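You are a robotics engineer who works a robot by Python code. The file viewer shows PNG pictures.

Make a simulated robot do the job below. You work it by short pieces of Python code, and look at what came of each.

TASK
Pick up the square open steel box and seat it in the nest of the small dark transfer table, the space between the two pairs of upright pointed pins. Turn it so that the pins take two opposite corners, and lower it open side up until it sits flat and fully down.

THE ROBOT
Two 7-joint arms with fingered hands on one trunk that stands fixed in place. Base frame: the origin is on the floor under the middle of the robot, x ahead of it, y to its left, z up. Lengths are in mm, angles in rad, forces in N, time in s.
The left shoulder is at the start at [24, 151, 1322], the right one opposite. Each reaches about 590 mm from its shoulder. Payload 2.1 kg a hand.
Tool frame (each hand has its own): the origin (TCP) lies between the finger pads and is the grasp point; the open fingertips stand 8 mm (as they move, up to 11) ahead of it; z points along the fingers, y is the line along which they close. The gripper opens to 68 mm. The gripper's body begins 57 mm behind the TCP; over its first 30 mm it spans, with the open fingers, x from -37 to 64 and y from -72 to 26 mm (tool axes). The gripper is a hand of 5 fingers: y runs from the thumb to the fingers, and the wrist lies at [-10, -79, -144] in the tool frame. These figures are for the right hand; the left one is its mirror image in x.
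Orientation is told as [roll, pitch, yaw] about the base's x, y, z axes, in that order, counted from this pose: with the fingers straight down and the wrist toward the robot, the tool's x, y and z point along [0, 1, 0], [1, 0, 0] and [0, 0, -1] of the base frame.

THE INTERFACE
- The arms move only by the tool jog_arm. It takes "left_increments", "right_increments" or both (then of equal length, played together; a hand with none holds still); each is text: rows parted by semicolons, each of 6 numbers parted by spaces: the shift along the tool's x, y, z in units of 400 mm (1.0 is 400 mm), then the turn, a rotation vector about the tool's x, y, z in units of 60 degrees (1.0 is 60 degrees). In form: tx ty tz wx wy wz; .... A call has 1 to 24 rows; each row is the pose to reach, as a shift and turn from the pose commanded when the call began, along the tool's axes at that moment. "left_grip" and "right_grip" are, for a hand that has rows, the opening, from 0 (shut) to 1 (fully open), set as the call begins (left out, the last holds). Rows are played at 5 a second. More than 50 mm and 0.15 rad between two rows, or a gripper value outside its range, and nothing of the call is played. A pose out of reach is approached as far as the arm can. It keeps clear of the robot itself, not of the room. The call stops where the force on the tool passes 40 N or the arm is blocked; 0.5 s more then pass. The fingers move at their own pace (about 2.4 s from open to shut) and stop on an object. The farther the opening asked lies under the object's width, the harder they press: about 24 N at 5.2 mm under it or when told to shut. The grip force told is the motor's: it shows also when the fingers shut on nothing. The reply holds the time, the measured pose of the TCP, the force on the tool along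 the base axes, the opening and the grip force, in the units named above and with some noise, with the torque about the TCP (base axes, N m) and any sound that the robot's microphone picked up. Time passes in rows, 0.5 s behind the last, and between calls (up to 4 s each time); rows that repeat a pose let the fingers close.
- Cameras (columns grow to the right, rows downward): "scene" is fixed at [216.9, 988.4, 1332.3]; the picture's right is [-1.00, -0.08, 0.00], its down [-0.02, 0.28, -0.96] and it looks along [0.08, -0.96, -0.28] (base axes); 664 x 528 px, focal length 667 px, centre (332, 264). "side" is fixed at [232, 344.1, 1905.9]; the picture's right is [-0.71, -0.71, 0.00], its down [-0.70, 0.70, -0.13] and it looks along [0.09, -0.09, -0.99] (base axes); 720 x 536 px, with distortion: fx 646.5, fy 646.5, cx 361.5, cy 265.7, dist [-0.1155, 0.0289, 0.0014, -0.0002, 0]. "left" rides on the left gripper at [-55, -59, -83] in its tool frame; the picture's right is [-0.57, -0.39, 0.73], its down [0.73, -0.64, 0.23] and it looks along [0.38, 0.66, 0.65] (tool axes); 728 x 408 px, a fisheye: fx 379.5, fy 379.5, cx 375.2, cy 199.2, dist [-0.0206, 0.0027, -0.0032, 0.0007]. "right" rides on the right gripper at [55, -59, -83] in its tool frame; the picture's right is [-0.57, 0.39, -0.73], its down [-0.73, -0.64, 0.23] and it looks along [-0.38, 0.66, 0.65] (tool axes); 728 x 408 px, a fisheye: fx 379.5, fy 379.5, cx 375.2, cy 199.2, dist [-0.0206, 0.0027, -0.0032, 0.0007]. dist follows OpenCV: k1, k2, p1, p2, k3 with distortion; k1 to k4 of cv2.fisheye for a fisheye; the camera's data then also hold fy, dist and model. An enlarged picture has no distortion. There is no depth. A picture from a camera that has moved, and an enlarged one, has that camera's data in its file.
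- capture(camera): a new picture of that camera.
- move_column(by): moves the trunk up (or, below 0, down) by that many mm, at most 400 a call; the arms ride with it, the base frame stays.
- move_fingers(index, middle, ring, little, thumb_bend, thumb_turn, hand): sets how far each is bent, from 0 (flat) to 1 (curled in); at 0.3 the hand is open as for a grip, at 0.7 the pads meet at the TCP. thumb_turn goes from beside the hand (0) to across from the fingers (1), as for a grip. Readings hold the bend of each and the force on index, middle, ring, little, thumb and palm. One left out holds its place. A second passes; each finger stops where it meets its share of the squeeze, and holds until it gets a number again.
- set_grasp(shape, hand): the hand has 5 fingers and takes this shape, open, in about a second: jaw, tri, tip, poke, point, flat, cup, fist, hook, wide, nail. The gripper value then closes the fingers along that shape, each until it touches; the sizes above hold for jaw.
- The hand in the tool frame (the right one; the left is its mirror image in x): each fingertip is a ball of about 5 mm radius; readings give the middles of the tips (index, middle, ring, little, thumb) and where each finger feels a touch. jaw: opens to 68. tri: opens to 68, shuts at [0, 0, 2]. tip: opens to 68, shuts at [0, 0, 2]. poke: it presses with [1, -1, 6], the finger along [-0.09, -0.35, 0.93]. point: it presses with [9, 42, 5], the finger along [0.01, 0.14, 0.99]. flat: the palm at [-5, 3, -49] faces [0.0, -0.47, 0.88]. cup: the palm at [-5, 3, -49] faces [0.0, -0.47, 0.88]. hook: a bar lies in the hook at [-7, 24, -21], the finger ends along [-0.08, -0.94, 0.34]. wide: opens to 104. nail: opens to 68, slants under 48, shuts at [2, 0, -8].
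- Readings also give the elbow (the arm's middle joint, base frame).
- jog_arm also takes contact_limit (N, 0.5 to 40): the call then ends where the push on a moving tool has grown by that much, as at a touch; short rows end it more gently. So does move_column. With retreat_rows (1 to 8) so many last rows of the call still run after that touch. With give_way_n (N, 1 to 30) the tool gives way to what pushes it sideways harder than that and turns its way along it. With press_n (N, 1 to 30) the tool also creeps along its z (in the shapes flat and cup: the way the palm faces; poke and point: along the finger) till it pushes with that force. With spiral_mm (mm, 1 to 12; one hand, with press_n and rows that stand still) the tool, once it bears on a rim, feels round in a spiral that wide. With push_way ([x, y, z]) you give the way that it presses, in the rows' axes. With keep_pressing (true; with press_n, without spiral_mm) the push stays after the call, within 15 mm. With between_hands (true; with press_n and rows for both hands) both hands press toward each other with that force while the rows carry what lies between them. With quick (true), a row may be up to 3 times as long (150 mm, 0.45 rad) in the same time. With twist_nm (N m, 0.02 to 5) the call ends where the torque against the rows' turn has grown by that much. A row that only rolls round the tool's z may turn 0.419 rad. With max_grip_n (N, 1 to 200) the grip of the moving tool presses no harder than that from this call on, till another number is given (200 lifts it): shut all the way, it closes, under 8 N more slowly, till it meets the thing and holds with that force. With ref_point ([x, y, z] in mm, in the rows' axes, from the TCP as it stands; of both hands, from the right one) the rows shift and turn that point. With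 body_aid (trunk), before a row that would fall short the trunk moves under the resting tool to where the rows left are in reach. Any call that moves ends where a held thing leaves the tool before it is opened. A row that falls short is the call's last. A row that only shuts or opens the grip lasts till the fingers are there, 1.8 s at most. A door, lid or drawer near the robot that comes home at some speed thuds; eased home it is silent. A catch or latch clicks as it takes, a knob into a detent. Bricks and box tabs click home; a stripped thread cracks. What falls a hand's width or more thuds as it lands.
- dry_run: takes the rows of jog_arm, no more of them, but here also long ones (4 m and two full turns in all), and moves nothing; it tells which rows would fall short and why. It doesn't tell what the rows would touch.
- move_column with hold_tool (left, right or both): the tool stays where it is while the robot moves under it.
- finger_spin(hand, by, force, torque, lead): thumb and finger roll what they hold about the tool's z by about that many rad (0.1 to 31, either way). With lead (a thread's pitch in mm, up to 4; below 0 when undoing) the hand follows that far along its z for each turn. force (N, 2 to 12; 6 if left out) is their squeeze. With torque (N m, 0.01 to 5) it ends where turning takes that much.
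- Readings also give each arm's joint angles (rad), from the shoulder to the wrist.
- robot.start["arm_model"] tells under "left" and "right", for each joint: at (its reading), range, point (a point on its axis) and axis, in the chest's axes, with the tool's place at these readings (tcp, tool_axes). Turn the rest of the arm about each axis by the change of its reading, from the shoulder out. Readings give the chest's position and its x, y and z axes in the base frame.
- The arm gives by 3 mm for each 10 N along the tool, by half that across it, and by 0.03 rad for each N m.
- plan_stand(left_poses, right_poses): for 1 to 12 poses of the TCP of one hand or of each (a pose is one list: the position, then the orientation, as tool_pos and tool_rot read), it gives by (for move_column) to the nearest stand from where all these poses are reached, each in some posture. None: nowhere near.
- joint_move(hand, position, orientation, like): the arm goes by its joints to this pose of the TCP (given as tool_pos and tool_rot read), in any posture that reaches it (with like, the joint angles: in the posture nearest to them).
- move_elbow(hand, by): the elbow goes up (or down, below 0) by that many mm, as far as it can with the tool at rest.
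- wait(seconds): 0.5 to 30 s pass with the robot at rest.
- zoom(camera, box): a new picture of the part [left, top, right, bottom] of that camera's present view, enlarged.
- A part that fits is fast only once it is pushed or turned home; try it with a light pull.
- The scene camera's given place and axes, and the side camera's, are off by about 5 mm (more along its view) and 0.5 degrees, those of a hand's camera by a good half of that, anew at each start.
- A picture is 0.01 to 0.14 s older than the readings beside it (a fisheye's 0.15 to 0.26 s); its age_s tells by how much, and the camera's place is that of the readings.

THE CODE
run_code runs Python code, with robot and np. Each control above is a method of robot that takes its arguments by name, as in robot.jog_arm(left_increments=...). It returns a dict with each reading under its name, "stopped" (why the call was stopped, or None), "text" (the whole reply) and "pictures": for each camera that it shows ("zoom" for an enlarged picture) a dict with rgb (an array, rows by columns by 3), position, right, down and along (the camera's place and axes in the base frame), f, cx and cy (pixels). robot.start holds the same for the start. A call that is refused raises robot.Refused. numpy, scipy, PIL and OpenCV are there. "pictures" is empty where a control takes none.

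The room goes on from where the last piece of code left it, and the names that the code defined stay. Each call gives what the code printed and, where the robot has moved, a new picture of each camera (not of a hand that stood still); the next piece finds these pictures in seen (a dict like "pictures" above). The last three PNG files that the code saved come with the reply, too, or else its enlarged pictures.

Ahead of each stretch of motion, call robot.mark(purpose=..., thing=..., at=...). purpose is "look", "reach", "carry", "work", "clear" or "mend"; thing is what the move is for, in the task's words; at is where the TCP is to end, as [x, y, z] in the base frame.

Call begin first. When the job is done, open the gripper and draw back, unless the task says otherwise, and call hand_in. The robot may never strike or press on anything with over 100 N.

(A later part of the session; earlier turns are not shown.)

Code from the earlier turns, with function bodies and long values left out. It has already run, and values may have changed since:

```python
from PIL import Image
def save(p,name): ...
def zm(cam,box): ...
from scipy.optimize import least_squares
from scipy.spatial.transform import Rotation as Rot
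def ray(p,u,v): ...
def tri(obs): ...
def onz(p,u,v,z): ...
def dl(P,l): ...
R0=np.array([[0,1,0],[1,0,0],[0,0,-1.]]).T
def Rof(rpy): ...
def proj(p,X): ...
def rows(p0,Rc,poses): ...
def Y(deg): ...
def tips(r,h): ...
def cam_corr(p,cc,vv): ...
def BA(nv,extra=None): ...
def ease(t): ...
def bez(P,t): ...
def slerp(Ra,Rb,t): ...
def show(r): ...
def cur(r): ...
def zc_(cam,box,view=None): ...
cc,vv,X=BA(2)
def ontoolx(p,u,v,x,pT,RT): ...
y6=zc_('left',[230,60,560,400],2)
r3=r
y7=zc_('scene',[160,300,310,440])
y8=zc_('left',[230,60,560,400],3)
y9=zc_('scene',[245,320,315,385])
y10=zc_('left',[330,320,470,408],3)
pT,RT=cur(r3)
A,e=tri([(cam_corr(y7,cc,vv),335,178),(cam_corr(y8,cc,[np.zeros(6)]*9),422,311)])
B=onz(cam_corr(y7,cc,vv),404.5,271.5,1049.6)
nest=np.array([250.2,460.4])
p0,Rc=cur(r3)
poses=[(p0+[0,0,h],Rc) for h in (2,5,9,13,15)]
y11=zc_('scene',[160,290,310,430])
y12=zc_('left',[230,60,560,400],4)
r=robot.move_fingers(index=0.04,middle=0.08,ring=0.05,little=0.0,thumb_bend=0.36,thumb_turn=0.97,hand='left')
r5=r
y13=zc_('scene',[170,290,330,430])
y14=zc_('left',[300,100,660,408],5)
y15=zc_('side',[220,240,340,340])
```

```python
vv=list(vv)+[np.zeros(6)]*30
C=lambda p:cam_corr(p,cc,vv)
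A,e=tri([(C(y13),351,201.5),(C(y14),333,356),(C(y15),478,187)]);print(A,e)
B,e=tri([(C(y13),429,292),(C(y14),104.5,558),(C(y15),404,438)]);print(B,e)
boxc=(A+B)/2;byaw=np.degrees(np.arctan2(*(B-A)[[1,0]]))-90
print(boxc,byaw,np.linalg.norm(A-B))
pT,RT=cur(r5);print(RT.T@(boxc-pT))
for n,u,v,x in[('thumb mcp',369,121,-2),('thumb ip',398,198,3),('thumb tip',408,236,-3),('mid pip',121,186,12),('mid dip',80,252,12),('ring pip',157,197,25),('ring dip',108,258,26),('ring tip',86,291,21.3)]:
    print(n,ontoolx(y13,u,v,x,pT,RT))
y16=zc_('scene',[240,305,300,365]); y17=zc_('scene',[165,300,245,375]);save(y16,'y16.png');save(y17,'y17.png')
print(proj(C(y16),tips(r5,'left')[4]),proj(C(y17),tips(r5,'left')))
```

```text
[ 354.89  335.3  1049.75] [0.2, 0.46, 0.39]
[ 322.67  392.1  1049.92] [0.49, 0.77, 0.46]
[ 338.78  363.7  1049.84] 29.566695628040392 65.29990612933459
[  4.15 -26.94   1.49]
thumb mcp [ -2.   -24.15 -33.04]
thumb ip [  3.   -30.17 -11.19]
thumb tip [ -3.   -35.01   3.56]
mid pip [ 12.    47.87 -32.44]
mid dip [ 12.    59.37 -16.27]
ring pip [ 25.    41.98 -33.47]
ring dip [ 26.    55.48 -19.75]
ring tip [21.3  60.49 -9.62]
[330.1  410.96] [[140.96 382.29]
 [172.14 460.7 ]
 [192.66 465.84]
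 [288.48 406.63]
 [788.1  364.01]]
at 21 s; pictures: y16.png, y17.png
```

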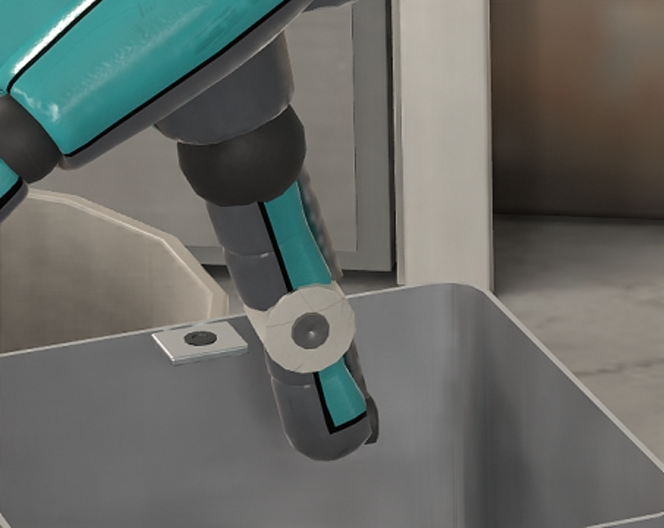

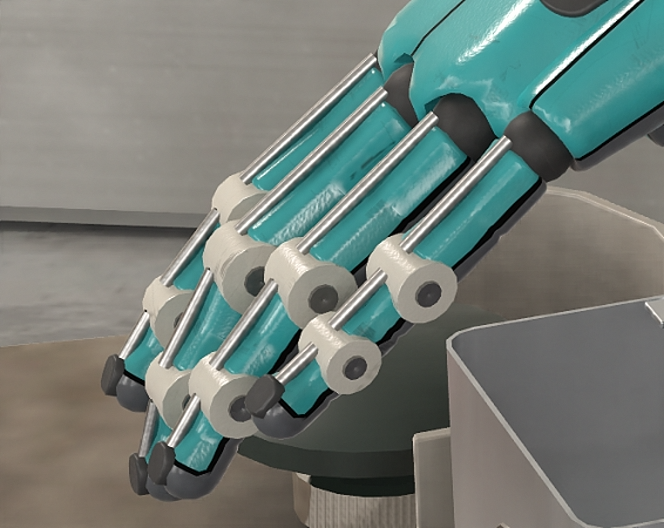

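```python
psi=12
Rb=Y(byaw); Rg=Y(byaw-psi)
gp=boxc-3.8*Rb[:,0]-13.0*Rb[:,1]+[0,0,-10.5]; print(gp)
robot.mark(purpose='mend',thing='square open steel box',at=[float(v) for v in gp])
p0,Rc=cur(r5)
h=np.array([gp[0],gp[1],1059.])
N=8
poses=[(bez([p0,p0+[0,0,22],h+[0,0,14],h],ease(i/N)),slerp(Rc,Rg,ease(i/N))) for i in range(1,N+1)]
for p,R in poses:
    th=p+R@np.array([-3,-34.6,2.4]); print(Rb.T@(th-boxc))
d=robot.dry_run(left_increments=rows(p0,Rc,poses+[(gp,Rg)]));print(d['text'])
if 'every row' in d['text']:
    r=robot.jog_arm(left_increments=rows(p0,Rc,poses)); show(r)
    p0,Rc=cur(r);N=6
    poses=[(bez([p0,gp+[0,0,14],gp+[0,0,8],gp],ease(i/N)),slerp(Rc,Rg,min(1,i/3))) for i in range(1,N+1)]
    r=robot.jog_arm(left_increments=rows(p0,Rc,poses),contact_limit=4); show(r); r6=r
    p,R=cur(r); print('box rel',Rb.T@(boxc-p))
    y18=zc_('scene',[190,290,350,430]); y19=zc_('left',[230,60,560,400],6)
    save(y18,'y18.png');save(y19,'y19.png')
```

```text
[ 329.35  353.98 1039.34]
[-6.94 -7.79 -1.86]
[ -6.06 -10.27  -7.85]
[ -4.82 -17.19 -13.58]
[ -3.41 -27.73 -16.45]
[ -1.99 -38.2  -15.69]
[ -0.75 -44.97 -12.3 ]
[  0.13 -47.29  -8.5 ]
[  0.46 -47.47  -6.76]
every row is in reach
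left fingertips at the last pose, as now bent (base frame): [[389.0, 365.0, 1052.0], [385.0, 378.0, 1044.0], [381.0, 392.0, 1050.0], [367.0, 402.0, 1062.0], [297.0, 340.0, 1035.0]]
stopped: None t 22.6
  left_tool_pos [330.1, 353.8, 1058.0]
  left_tool_rot [-0.003, -0.001, 0.307]
  left_contact_force [0.6, 0.4, 0.2]
  left_moment [0.02, 0.0, -0.03]
  left_opening 81.6
  left_grasp_force 0.1
  left_shape fingers
  left_bend [0.05, 0.08, 0.06, 0.0, 0.31, 0.98]
  left_finger forces [0.1, 0.1, 0.0, 0.0, 0.1, 0.0]
  left_fingertips [[-7.3, 61.0, -12.6], [7.4, 62.7, -6.1], [20.4, 60.0, -11.5], [34.0, 49.8, -23.8], [-3.0, -34.1, 2.7]]
  left_joint angles [0.508, 1.426, -0.909, 1.719, 0.815, -0.693, 0.932]
  left_elbow [61.7, 365.5, 1284.5]
  left joints allow a turn about the tool's z of [0.175, -2.269]
  chest position [9.3, 3.5, 1322.0]
stopped: None t 24.2
  left_tool_pos [329.3, 354.5, 1040.4]
  left_tool_rot [-0.003, -0.003, 0.307]
  left_contact_force [0.7, 0.4, 0.2]
  left_moment [0.04, 0.02, 0.0]
  left_opening 81.6
  left_grasp_force 0.0
  left_shape fingers
  left_bend [0.05, 0.08, 0.06, 0.0, 0.31, 0.98]
  left_finger forces [0.0, 0.1, 0.0, 0.1, 0.0, 0.1]
  left_fingertips [[-7.3, 61.0, -12.6], [7.4, 62.7, -6.1], [20.4, 60.0, -11.5], [34.0, 49.8, -23.8], [-3.0, -34.1, 2.7]]
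  left_joint angles [0.478, 1.384, -0.922, 1.667, 0.763, -0.651, 0.951]
  left_elbow [64.4, 361.9, 1274.4]
  left joints allow a turn about the tool's z of [0.175, -2.269]
  chest position [9.2, 3.5, 1322.0]
box rel [ 3.32 12.79 -9.44]
at 24 s; pictures: scene, left, side, y18.png, y19.png
```

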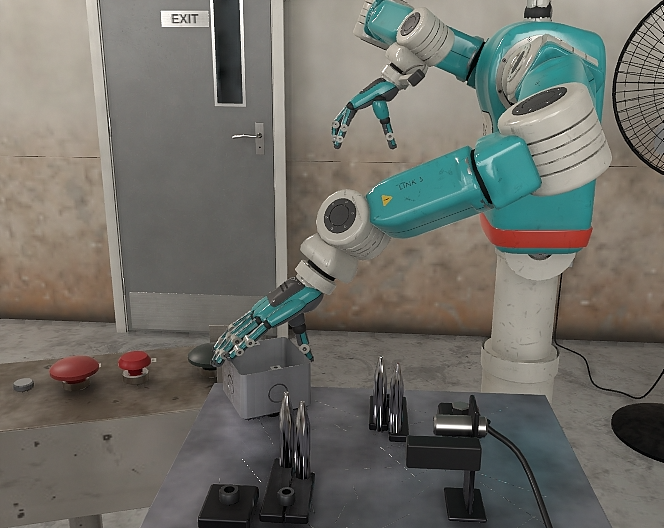

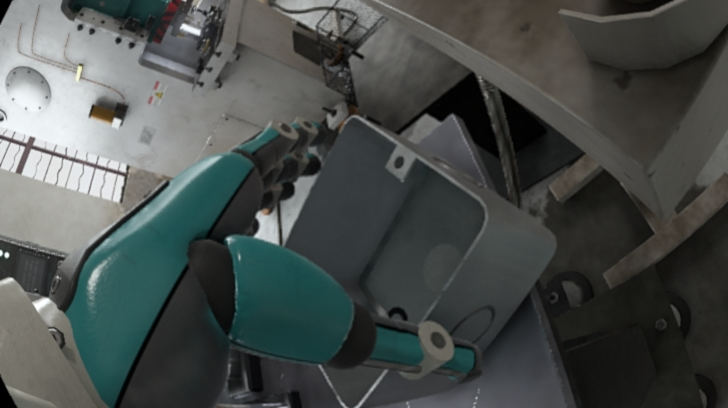

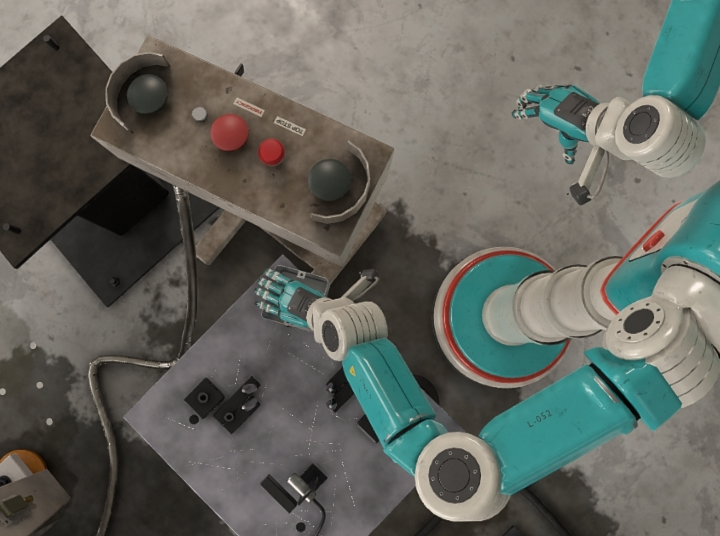

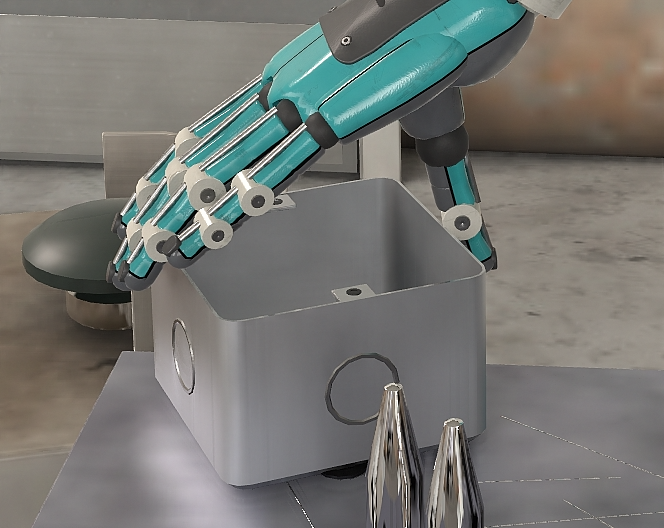

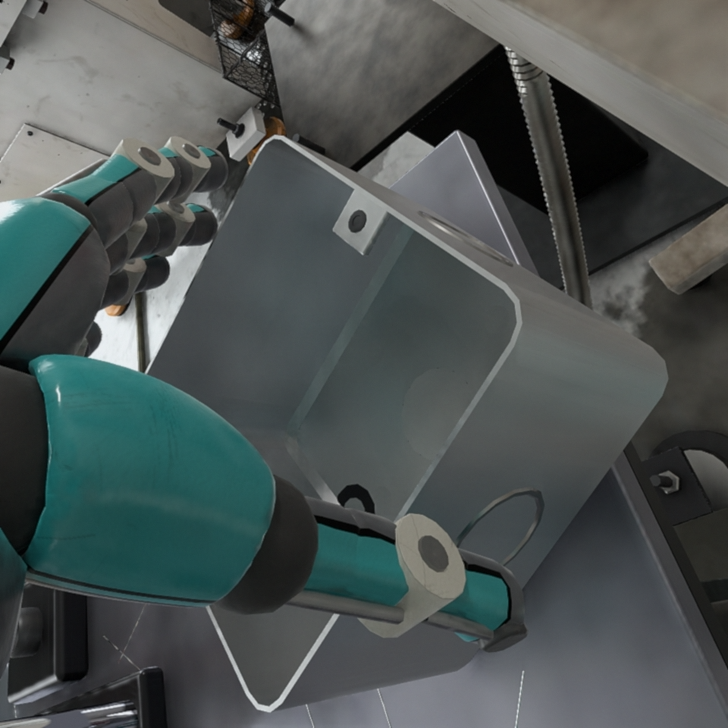

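```python
r=robot.move_fingers(middle=0.34,ring=0.34,hand='left'); show(r); r7=r
y20=zc_('scene',[190,290,350,430]); y21=zc_('left',[230,60,560,400],7)
save(y20,'y20.png');save(y21,'y21.png')
```

```text
stopped: None t 25.3
  left_tool_pos [330.1, 354.6, 1042.0]
  left_tool_rot [0.002, -0.003, 0.305]
  left_contact_force [0.7, 0.5, 3.1]
  left_mean force [0.89, 0.34, 1.88]
  left_moment [0.1, -0.13, -0.04]
  left_opening 89.3
  left_grasp_force 8.9
  left_shape fingers
  left_bend [0.05, 0.32, 0.37, 0.0, 0.0, 0.97]
  left_finger forces [0.1, 4.9, 4.3, 0.1, 8.0, 0.0]
  left_fingertips [[-7.3, 61.0, -12.6], [7.4, 36.4, 4.0], [19.6, 32.8, 0.5], [34.0, 49.8, -23.8], [-12.3, -43.0, -3.5]]
  left_touch [None, [7.4, 33.6, 5.0], [18.2, 30.6, 1.3], None, [-9.1, -39.1, -12.1]]
  left_joint angles [0.483, 1.381, -0.92, 1.667, 0.77, -0.66, 0.942]
  left_elbow [68.6, 362.4, 1274.0]
  chest position [9.3, 3.1, 1322.0]
at 25 s; pictures: scene, left, side, y20.png, y21.png
```

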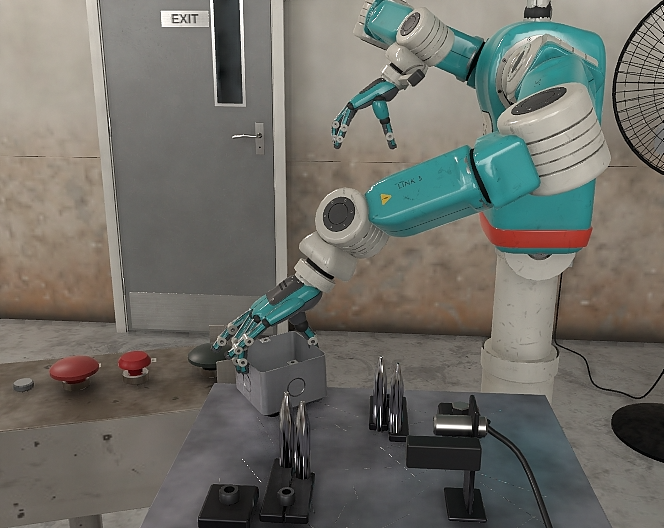

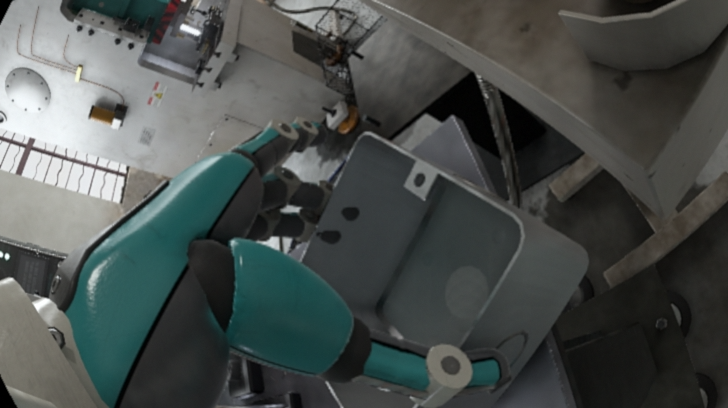

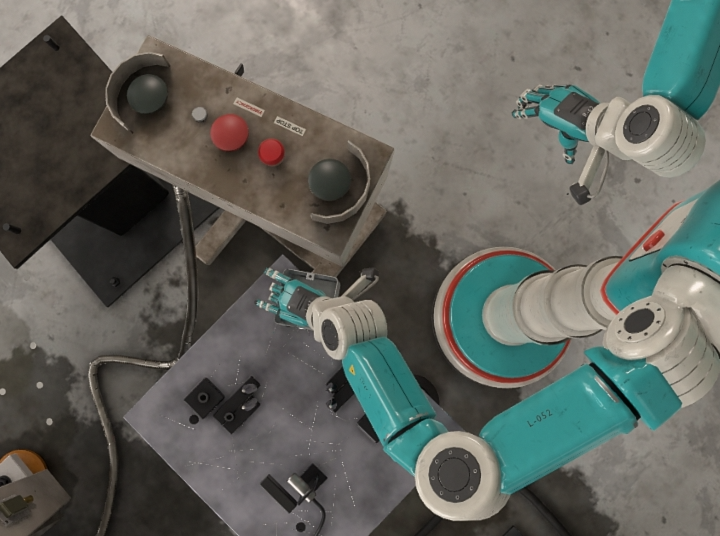

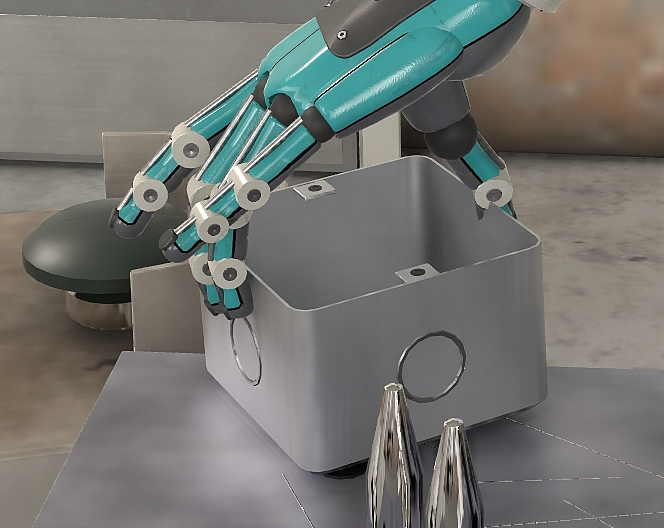

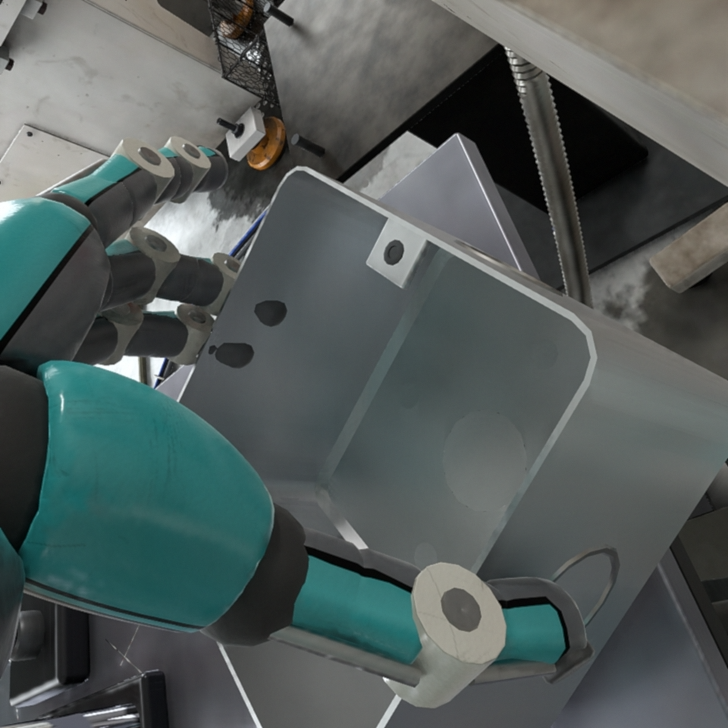

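```python
r=robot.wait(seconds=1.0); show(r); r8=r
y22=zc_('scene',[220,310,350,425]); y23=zc_('left',[290,100,610,408],8); y24=zc_('side',[250,250,350,345])
save(y22,'y22.png');save(y23,'y23.png');save(y24,'y24.png')
```

```text
stopped: None t 26.3
  left_tool_pos [330.0, 354.8, 1041.9]
  left_tool_rot [0.002, -0.003, 0.305]
  left_contact_force [1.2, 0.7, 1.3]
  left_mean force [1.35, 0.4, 2.89]
  left_moment [0.12, -0.16, -0.02]
  left_opening 88.9
  left_grasp_force 8.6
  left_shape fingers
  left_bend [0.05, 0.33, 0.38, 0.0, 0.05, 0.91]
  left_finger forces [0.0, 4.6, 3.9, 0.1, 7.8, 0.0]
  left_fingertips [[-7.3, 61.0, -12.6], [7.7, 34.7, 4.2], [19.0, 32.1, 0.3], [34.0, 49.8, -23.8], [-15.4, -41.2, -2.8]]
  left_touch [None, [7.1, 32.7, 4.4], [17.2, 28.5, 0.2], None, [-12.4, -38.0, -11.4]]
  left_joint angles [0.483, 1.382, -0.92, 1.667, 0.77, -0.66, 0.942]
  left_elbow [64.1, 362.1, 1275.9]
  chest position [9.4, 3.1, 1322.0]
at 26 s; pictures: scene, side, y22.png, y23.png, y24.png
```

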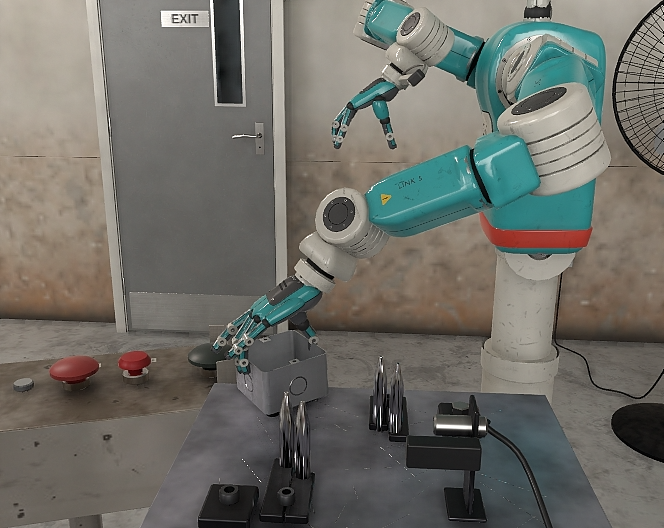

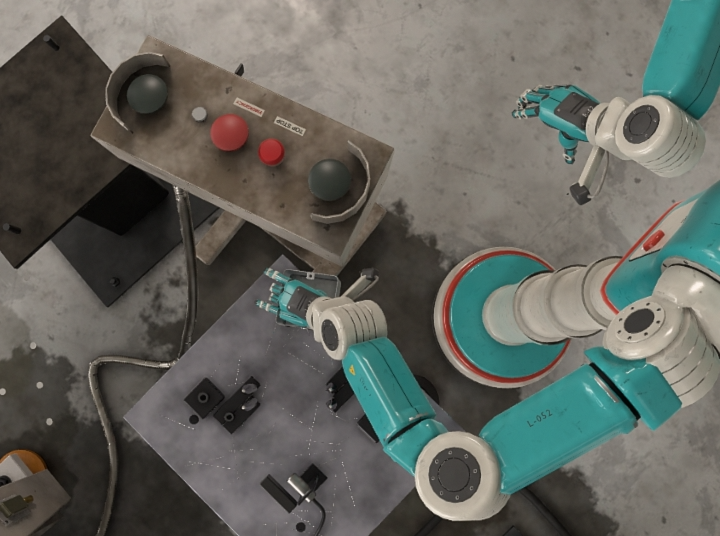

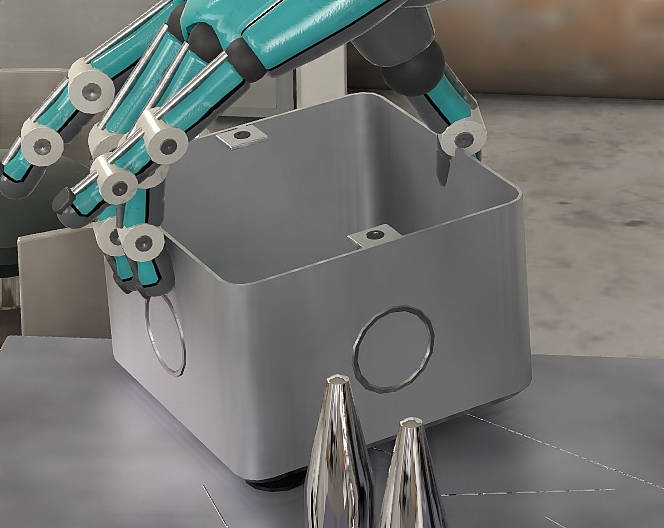

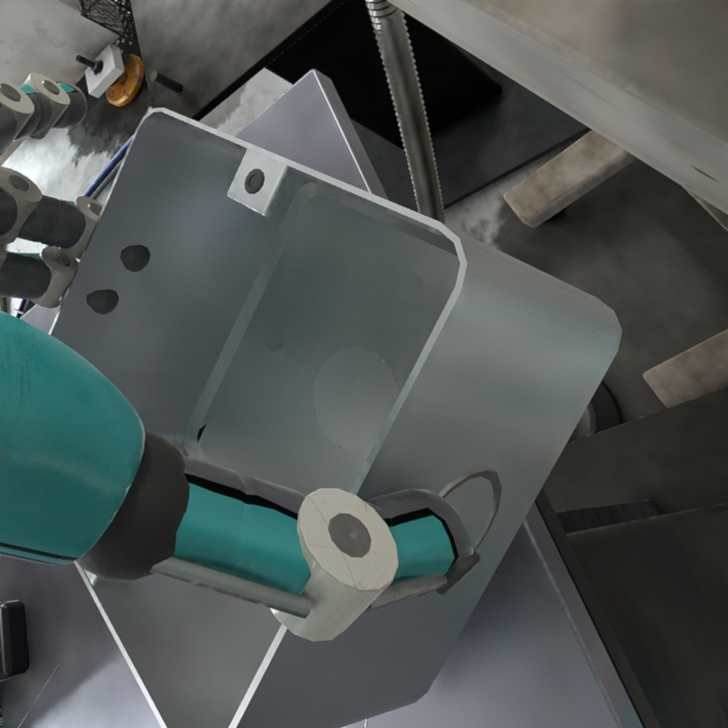

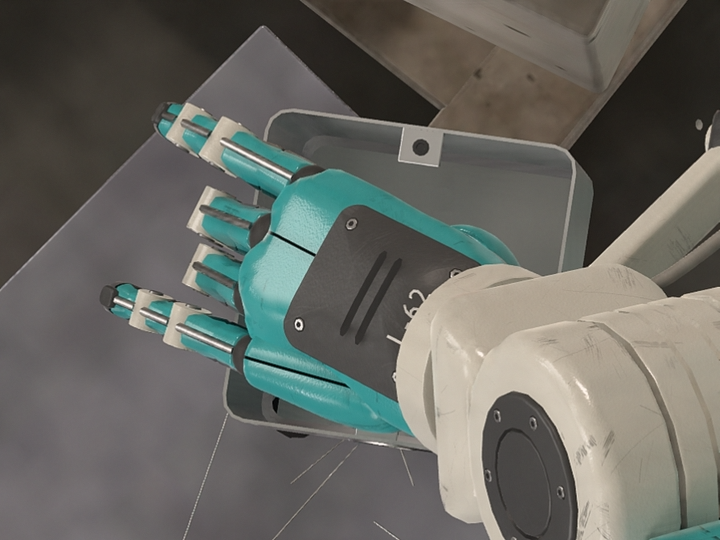

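```python
import cv2
from scipy.ndimage import map_coordinates, gaussian_filter1d
HW=36.9
def rimpts():
    s=np.linspace(-28,28,29);out=[]
    for sg in(-1,1):
        out+=[(np.array([sg*HW,t,0]),np.array([0,1.,0])) for t in s if abs(t)>7]
        out+=[(np.array([t,sg*HW,0]),np.array([1.,0,0])) for t in s]
    return out
LUG={'A':np.array([-32.55,0,0]),'B':np.array([32.55,0,0])}
def fitbox(pics,lugs,c0,R0_,lines=(),iters=(8,5,3),draw=True):
    def pose(x): return c0+x[:3],R0_@Rot.from_rotvec(x[3:]/50).as_matrix()
    CP={id(p):C(p) for p in pics}
    ed=[]
    def res(x):
        c,R=pose(x);r=list(x*0.01)
        for p,n,u,v in lugs: r+=list(3*(proj(CP[id(p)],c+R@LUG[n])-[u,v]))
        for p,P_,t,q in ed:
            a=proj(CP[id(p)],c+R@P_);b=proj(CP[id(p)],c+R@(P_+t));d=(b-a)/np.linalg.norm(b-a)
            r.append(d[0]*(q[1]-a[1])-d[1]*(q[0]-a[0]))
        return np.array(r)
    W={'-u':([-HW,0,0],[0,1,0]),'+u':([HW,0,0],[0,1,0]),'-n':([0,-HW,0],[1,0,0]),'+n':([0,HW,0],[1,0,0])}
    ed=[(p,np.array(W[w][0],float),np.array(W[w][1],float),(u,v)) for p,w,u,v in lines]
    x=least_squares(res,np.zeros(6)).x
    for rad in iters:
        c,R=pose(x);ed=[]
        for p in pics:
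            g=p['rgb'].astype(float).mean(2)
            for P_,t in rimpts():
                a=proj(CP[id(p)],c+R@P_);b=proj(CP[id(p)],c+R@(P_+t));d=(b-a)/np.linalg.norm(b-a);nn=np.array([-d[1],d[0]])
                if not(20<a[0]<g.shape[1]-20 and 20<a[1]<g.shape[0]-20): continue
                wpx=max(1.5,abs((proj(CP[id(p)],c+R@(P_+1.1*np.cross(t,[0,0,1])))-a)@nn))
                s=np.arange(-rad-10,rad+10.01,.25)
                pr=np.mean([map_coordinates(g,[(a[1]+k*d[1]+s*nn[1])-.5,(a[0]+k*d[0]+s*nn[0])-.5],order=1) for k in(-2,-1,0,1,2)],0)
                pr=gaussian_filter1d(pr,wpx);k=int(min(38,wpx*4+2))
                sc=np.minimum(pr-np.roll(pr,k),pr-np.roll(pr,-k));sc[abs(s)>rad]=-9
                i=sc.argmax()
                if sc[i]>8: ed.append((p,P_,t,a+s[i]*nn))
        so=least_squares(res,x,loss='cauchy',f_scale=1.5);x=so.x
    c,R=pose(x)
    print('n',len(ed),'med',np.median(abs(so.fun[6:])).round(2),'c',c,'rpy deg',np.degrees(Rot.from_matrix(R@R0.T).as_euler('xyz')),'down',R[:,2].round(4)*100)
    if draw:
        for j,p in enumerate(pics):
            im=p['rgb'].astype('uint8').copy()
            for P_,t in rimpts():
                for dz,col in((0,(255,0,0)),(47,(0,255,0))):
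                    a=proj(CP[id(p)],c+R@(P_+[0,0,dz]));cv2.circle(im,(int(a[0]),int(a[1])),1,col,-1)
            for n in LUG.values():
                a=proj(CP[id(p)],c+R@n);cv2.circle(im,(int(a[0]),int(a[1])),2,(255,255,0),-1)
            Image.fromarray(im).save('fit%d.png'%j)
    return c,R
cb,Rbx=fitbox([y22,y23,y24],[(y22,'A',242,135),(y22,'B',375,235),(y23,'A',254.5,181),(y24,'A',421,147)],np.array([326,353,1052.]),Y(36),
  lines=[(y24,'-n',574,175),(y24,'+n',225,400),(y22,'+u',255,283),(y22,'+u',510,204),(y23,'-u',170,113),(y23,'-u',440,225),(y23,'-n',461,275)])
p,R=cur(r8);print(R.T@(cb-p),np.degrees(Rot.from_matrix(R.T@Rbx).as_rotvec()))
for t in r8['left_touch']:
    if t: print(Rbx.T@(p+R@np.array(t)-cb))
```

```text
n 181 med 0.82 c [ 325.61  353.43 1051.56] rpy deg [-0.31  3.37 36.72] down [ -4.39  -3.95 -99.83]
[ 0.03 -4.57 -9.67] [  3.48  -0.96 -19.25]
[-5.54 38.32 11.74]
[ 5.36 37.42  7.52]
[ -0.71 -35.7    0.5 ]
at 26 s; pictures: fit0.png, fit1.png, fit2.png
```

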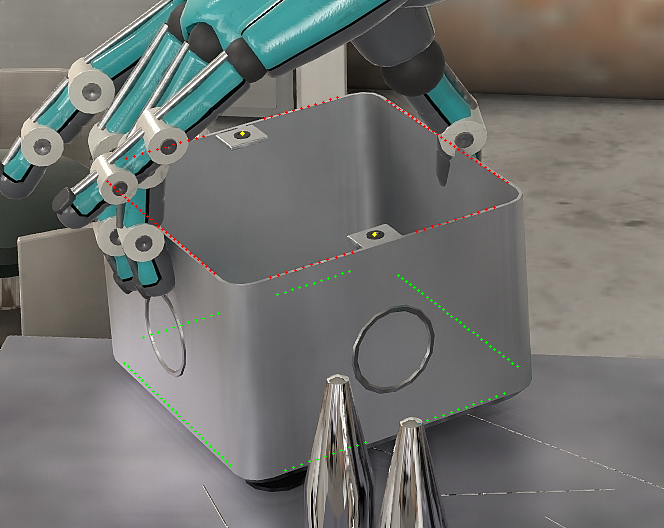

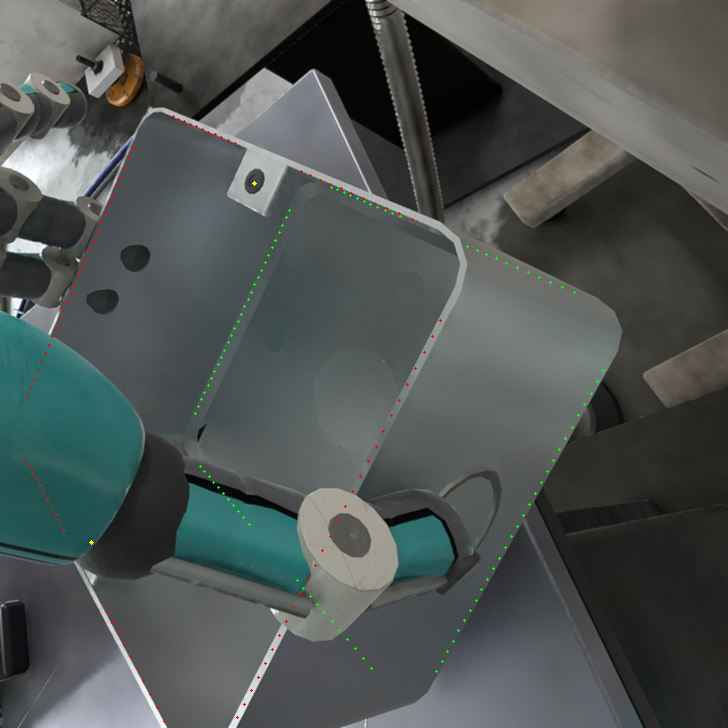

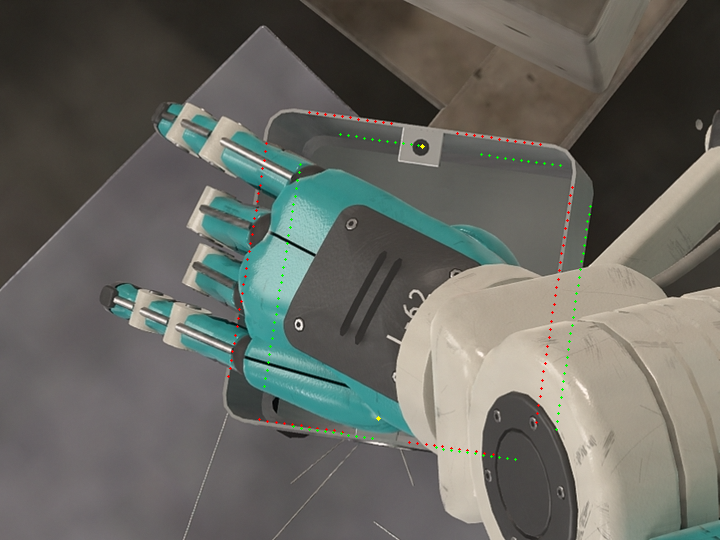

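```python
robot.mark(purpose='carry',thing='square open steel box',at=[252.0,464.0,1040.0])
p0,Rc=cur(r8); tb=Rc.T@(cb-p0); Rtb=Rc.T@Rbx
def tool_for(c,Rb_):
    R=Rb_@Rtb.T; return np.array(c)-R@tb,R
poses=[tool_for(cb+[-0.5*dy,dy,dz],slerp(Rbx,Y(36.7),s)) for dy,dz,s in((0,1.5,.1),(0,3.5,.3),(1,6,.55),(3,8.5,.8),(5,10.5,.95),(6,11.5,1))]
r=robot.jog_arm(left_increments=rows(p0,Rc,poses)); show(r); r9=r
y25=zc_('scene',[220,305,350,420]); y26=zc_('left',[290,100,610,408],9); y27=zc_('side',[250,250,350,345])
save(y25,'y25.png');save(y26,'y26.png');save(y27,'y27.png')
```

```text
stopped: None t 28.0
  left_tool_pos [326.0, 360.2, 1051.7]
  left_tool_rot [0.026, -0.051, 0.305]
  left_contact_force [1.1, -0.1, -2.2]
  left_moment [-0.05, -0.03, 0.01]
  left_opening 89.8
  left_grasp_force 8.2
  left_shape fingers
  left_bend [0.05, 0.35, 0.4, 0.0, 0.05, 0.88]
  left_finger forces [0.1, 4.5, 3.6, 0.0, 8.4, 0.0]
  left_fingertips [[-7.3, 61.0, -12.6], [8.2, 33.8, 5.0], [19.5, 29.6, 1.5], [34.0, 49.8, -23.8], [-15.6, -42.9, -2.5]]
  left_touch [None, [6.8, 30.7, 4.1], [17.8, 28.1, 1.3], None, [-13.5, -39.7, -9.8]]
  left_joint angles [0.45, 1.438, -0.909, 1.726, 0.677, -0.644, 1.042]
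  left_elbow [58.7, 367.7, 1284.8]
  left joints allow a turn about the tool's z of [0.175, -2.443]
  chest position [9.2, 3.7, 1322.0]
at 28 s; pictures: scene, left, side, y25.png, y26.png, y27.png
```

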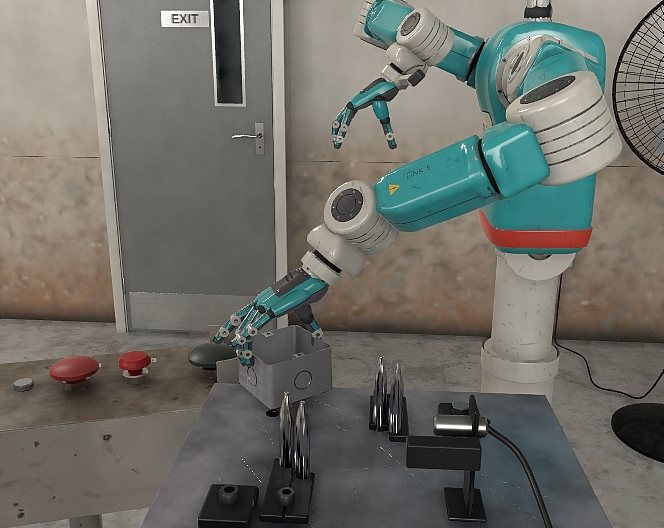

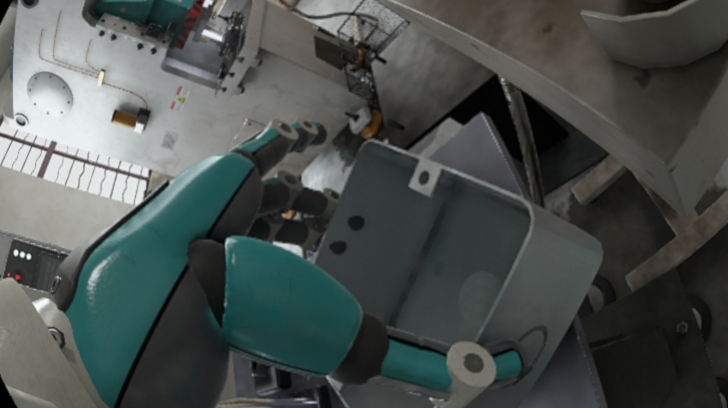

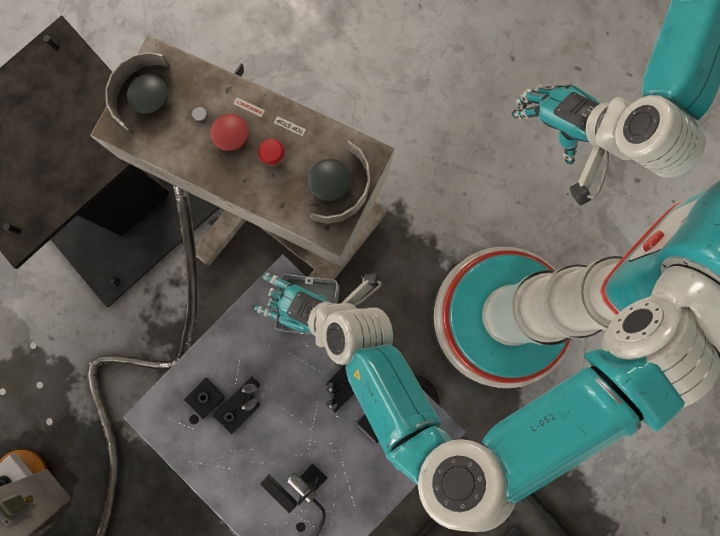

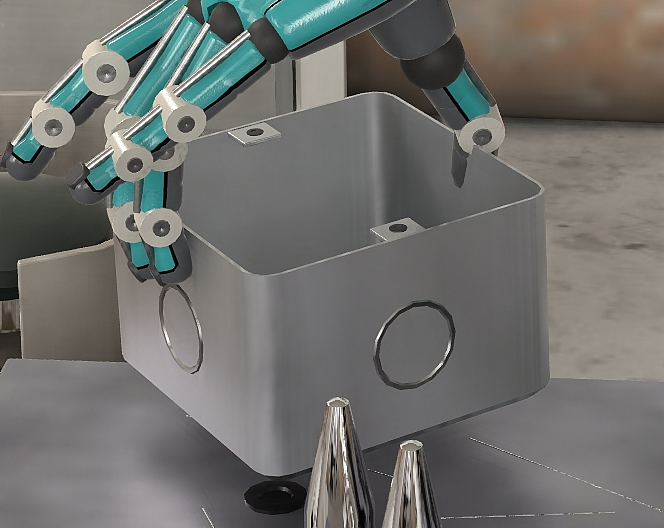

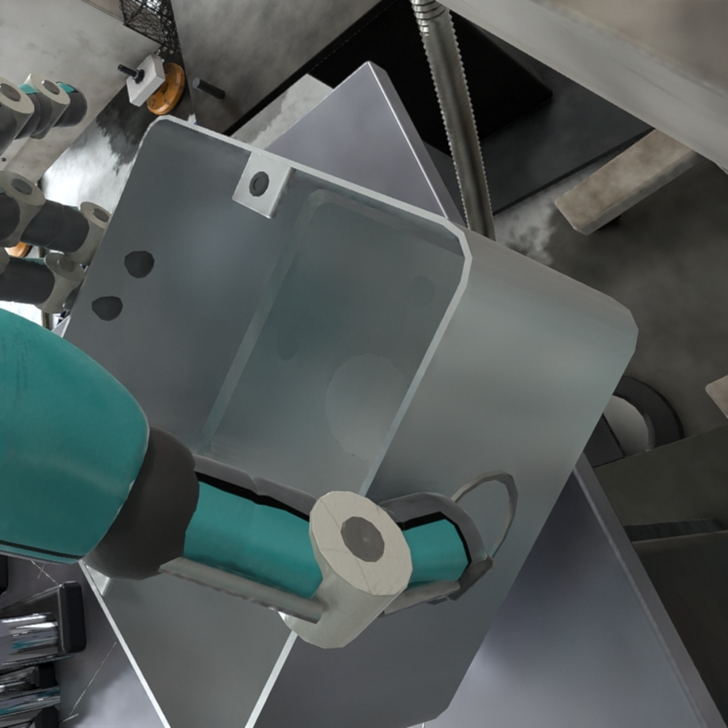

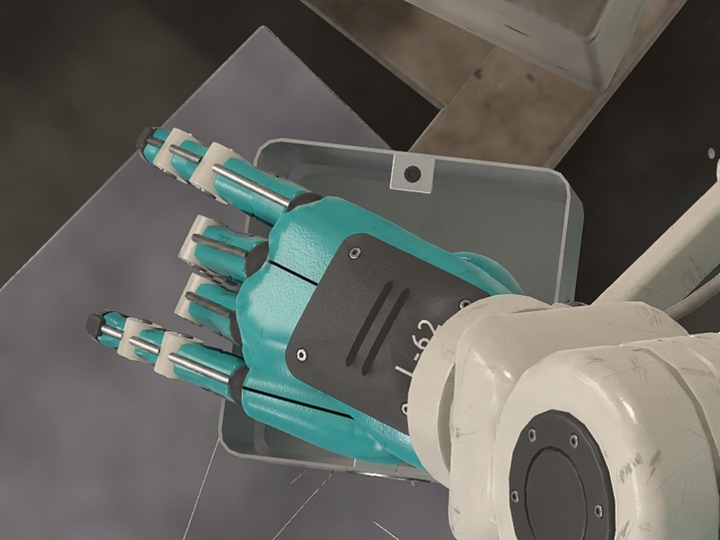

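```python
p,R=cur(r9)
c1,Rb1=fitbox([y25,y26,y27],[(y25,'A',255,132),(y25,'B',398,228.5),(y26,'A',259,184),(y27,'A',412.5,174.5)],p+R@tb,R@Rtb,iters=(12,8,5,3),draw=False)
print(R.T@(c1-p),np.degrees(Rot.from_matrix(R.T@Rb1).as_rotvec()))
y28=zc_('scene',[220,305,350,420]); y29=zc_('left',[290,100,610,408],9); y30=zc_('side',[250,250,350,345])
c2,Rb2=fitbox([y28,y29,y30],[],c1,Rb1,iters=(12,8,5,3))
print(R.T@(c2-p),np.degrees(Rot.from_matrix(R.T@Rb2).as_rotvec()))
for t in r9['left_touch']:
    if t: print(Rb1.T@(p+R@np.array(t)-c1))
print((tips(r9,'left')-c1)@Rb1)
print((tips(r8,'left')-cb)@Rbx)
```

```text
n 159 med 0.57 c [ 320.31  359.05 1060.87] rpy deg [ 0.11  2.18 38.32] down [ -3.11  -2.21 -99.93]
[ 0.86 -5.3  -9.43] [  5.34  -1.23 -20.78]
n 161 med 0.66 c [ 320.3   359.03 1060.9 ] rpy deg [ 0.08  2.18 38.32] down [ -3.07  -2.24 -99.93]
[ 0.85 -5.31 -9.46] [  5.33  -1.26 -20.78]
[-7.18 36.89 10.11]
[ 4.02 38.09  7.14]
[ -1.2  -37.13   3.18]
[[-31.19  58.52  -8.62]
 [ -6.96  40.35  10.68]
 [  5.08  40.1    7.14]
 [ 11.35  61.62 -20.35]
 [ -2.   -40.15  10.8 ]]
[[-28.57  59.19  -6.45]
 [ -5.63  40.39  11.41]
 [  5.87  41.41   7.37]
 [ 14.04  61.52 -18.08]
 [ -2.43 -39.17   9.35]]
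at 28 s; pictures: fit0.png, fit1.png, fit2.png
```

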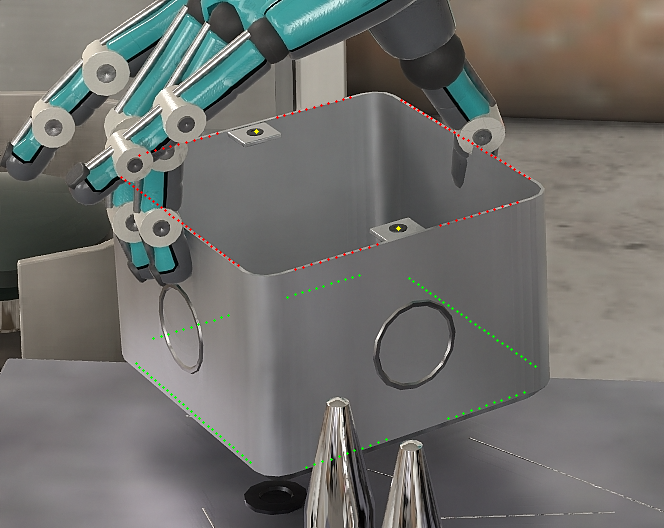

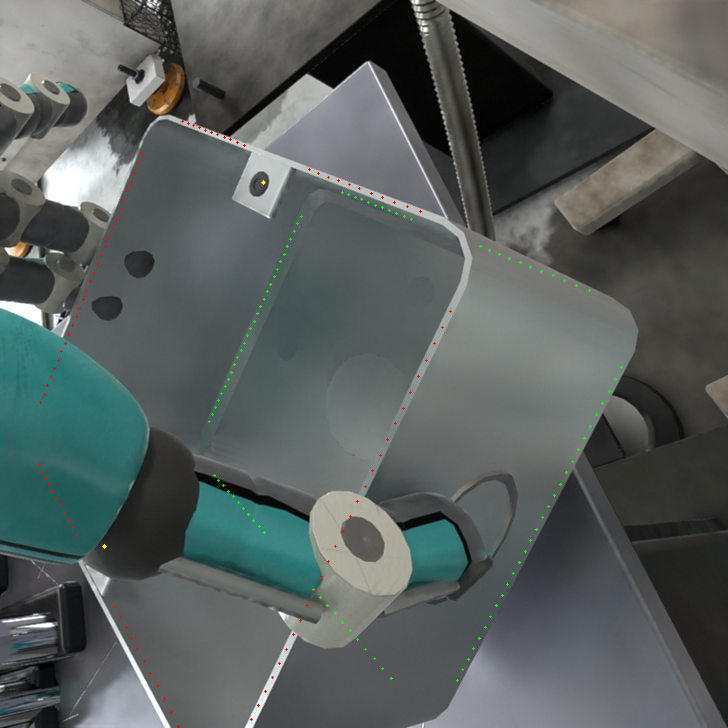

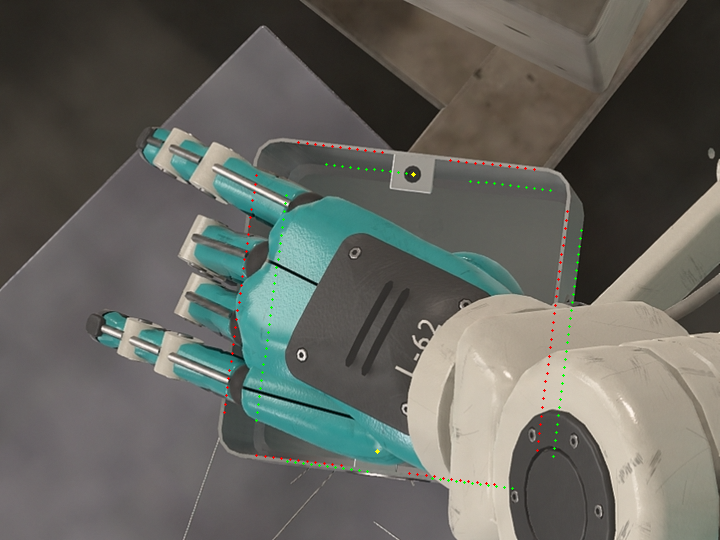

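```python
p0,Rc=cur(r9); tb=Rc.T@(c2-p0); Rtb=Rc.T@Rb2
for yw in (1,181):
    poses=[tool_for([315,370,1140],Y(38))]+[tool_for(np.array([315,370,1145])*(1-s)+s*np.array([*nest,1140]),Y(38+(yw-38)*s)) for s in(.25,.5,.75,1)]+[tool_for([*nest,z],Y(yw)) for z in(1100,1070,1047)]
    print(yw,robot.dry_run(left_increments=rows(p0,Rc,poses))['text'])
    lp=[[*map(float,p),*map(float,Rot.from_matrix(R@R0.T).as_euler('xyz'))] for p,R in poses]
    print(lp[-1],robot.plan_stand(left_poses=lp)['text'])
```

```text
1 every row is in reach
left fingertips at the last pose, as now bent (base frame): [[310.0, 431.0, 1056.0], [291.0, 454.0, 1036.0], [291.0, 466.0, 1039.0], [313.0, 474.0, 1067.0], [210.0, 458.0, 1036.0]]
[255.78835494317082, 457.86436516996815, 1038.0096423890125, 0.03821861294029988, -0.08698469215726257, -0.34716055657673095] by: -100.0
181 left hand would fall short: row 7, 8 (row 7: the arm is stretched; short by 12.0 mm and 0.0 rad; the last pose is in reach with the trunk moved by -50.0 mm; with body_aid the robot looks for a place from which the rows are in reach)
left fingertips at the last pose, as now bent (base frame): [[192.0, 491.0, 1056.0], [210.0, 467.0, 1036.0], [210.0, 456.0, 1039.0], [189.0, 447.0, 1067.0], [291.0, 464.0, 1036.0]]
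[244.61164505682916, 462.9356348300318, 1038.0096423890125, 0.038218612940299934, -0.08698469215726257, 2.7944320970130625] by: None
at 28 s; pictures: scene, side
```

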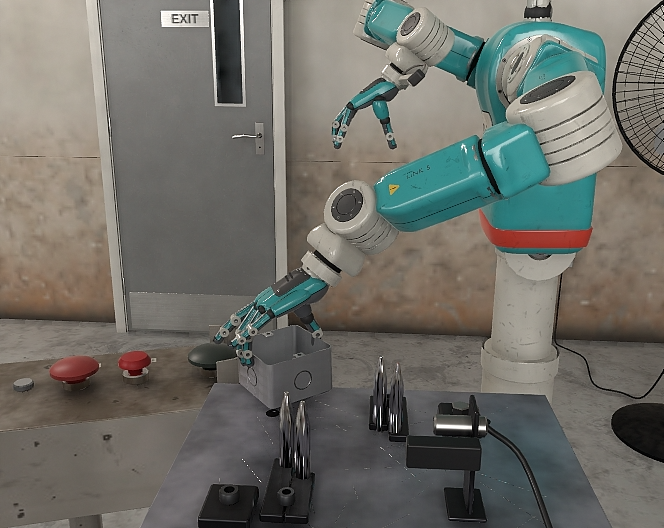

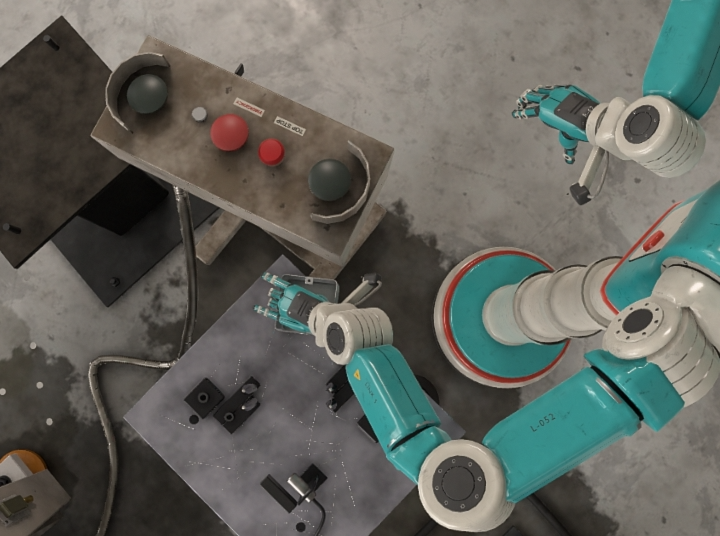

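```python
top=np.array([*nest,1136.])
N=22
def path(t):
    s=ease(t)
    return bez([c2,c2+[-2,8,75],top+[25,-40,10],top],s),slerp(Rb2,Y(1.0),s)
mn=1e9
for t in np.linspace(0,1,200):
    c,Rb_=path(t)
    for k in('P1','P2','P3','P4'):
        q=Rb_.T@(X[k]-c)-[0,0,25]
        mn=min(mn,np.linalg.norm(np.maximum(abs(q)-[37.5,37.5,25],0)[[0,1,2] if q[2]>0 else [0,1]]))
print('min clearance',mn)
poses=[tool_for(*path(i/N)) for i in range(1,N+1)]
d=robot.dry_run(left_increments=rows(p0,Rc,poses+[tool_for([*nest,1090],Y(1)),tool_for([*nest,1047],Y(1))]));print(d['text'])
if 'every row' in d['text'] and mn>8:
    robot.mark(purpose='carry',thing='square open steel box',at=[float(v) for v in tool_for([*nest,1050],Y(1))[0]])
    r=robot.jog_arm(left_increments=rows(p0,Rc,poses)); show(r); r10=r
    y31=zc_('scene',[260,260,440,420]); y32=zc_('left',[290,100,610,408],10); y33=zc_('side',[225,340,365,450])
    p,R=cur(r10)
    c3,Rb3=fitbox([y31,y32,y33],[],p+R@tb,R@Rtb,iters=(12,8,5,3))
    print(R.T@(c3-p),np.degrees(Rot.from_matrix(R.T@Rb3).as_rotvec()))
```

```text
min clearance 11.867136205720016
every row is in reach
left fingertips at the last pose, as now bent (base frame): [[310.0, 431.0, 1056.0], [291.0, 454.0, 1036.0], [291.0, 466.0, 1039.0], [313.0, 474.0, 1067.0], [210.0, 458.0, 1036.0]]
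stopped: None t 32.5
  left_tool_pos [255.8, 457.9, 1127.0]
  left_tool_rot [0.04, -0.087, -0.345]
  left_contact_force [0.2, -0.4, -1.2]
  left_moment [0.0, 0.02, 0.01]
  left_opening 90.0
  left_grasp_force 8.1
  left_shape fingers
  left_bend [0.05, 0.35, 0.4, 0.0, 0.05, 0.88]
  left_finger forces [0.0, 4.5, 3.6, 0.0, 8.3, 0.0]
  left_fingertips [[-7.3, 61.0, -12.6], [7.9, 33.2, 4.9], [19.5, 29.6, 1.5], [34.0, 49.8, -23.8], [-15.6, -42.9, -2.5]]
  left_touch [None, [7.0, 30.7, 4.2], [18.4, 27.1, 1.4], None, [-12.3, -41.1, -9.5]]
  left_joint angles [0.871, 1.744, -1.318, 1.237, 2.615, -0.801, -1.346]
  left_elbow [17.4, 367.7, 1335.9]
  left joints allow a turn about the tool's z of [0.524, -1.396]
  chest position [8.8, 2.9, 1322.3]
n 130 med 0.5 c [ 249.54  459.87 1136.59] rpy deg [-0.62 -3.67  1.  ] down [  6.42  -0.96 -99.79]
[  0.15  -5.7  -10.13] [  1.6   -1.31 -20.69]
at 33 s; pictures: scene, left, side, fit0.png, fit1.png, fit2.png
```

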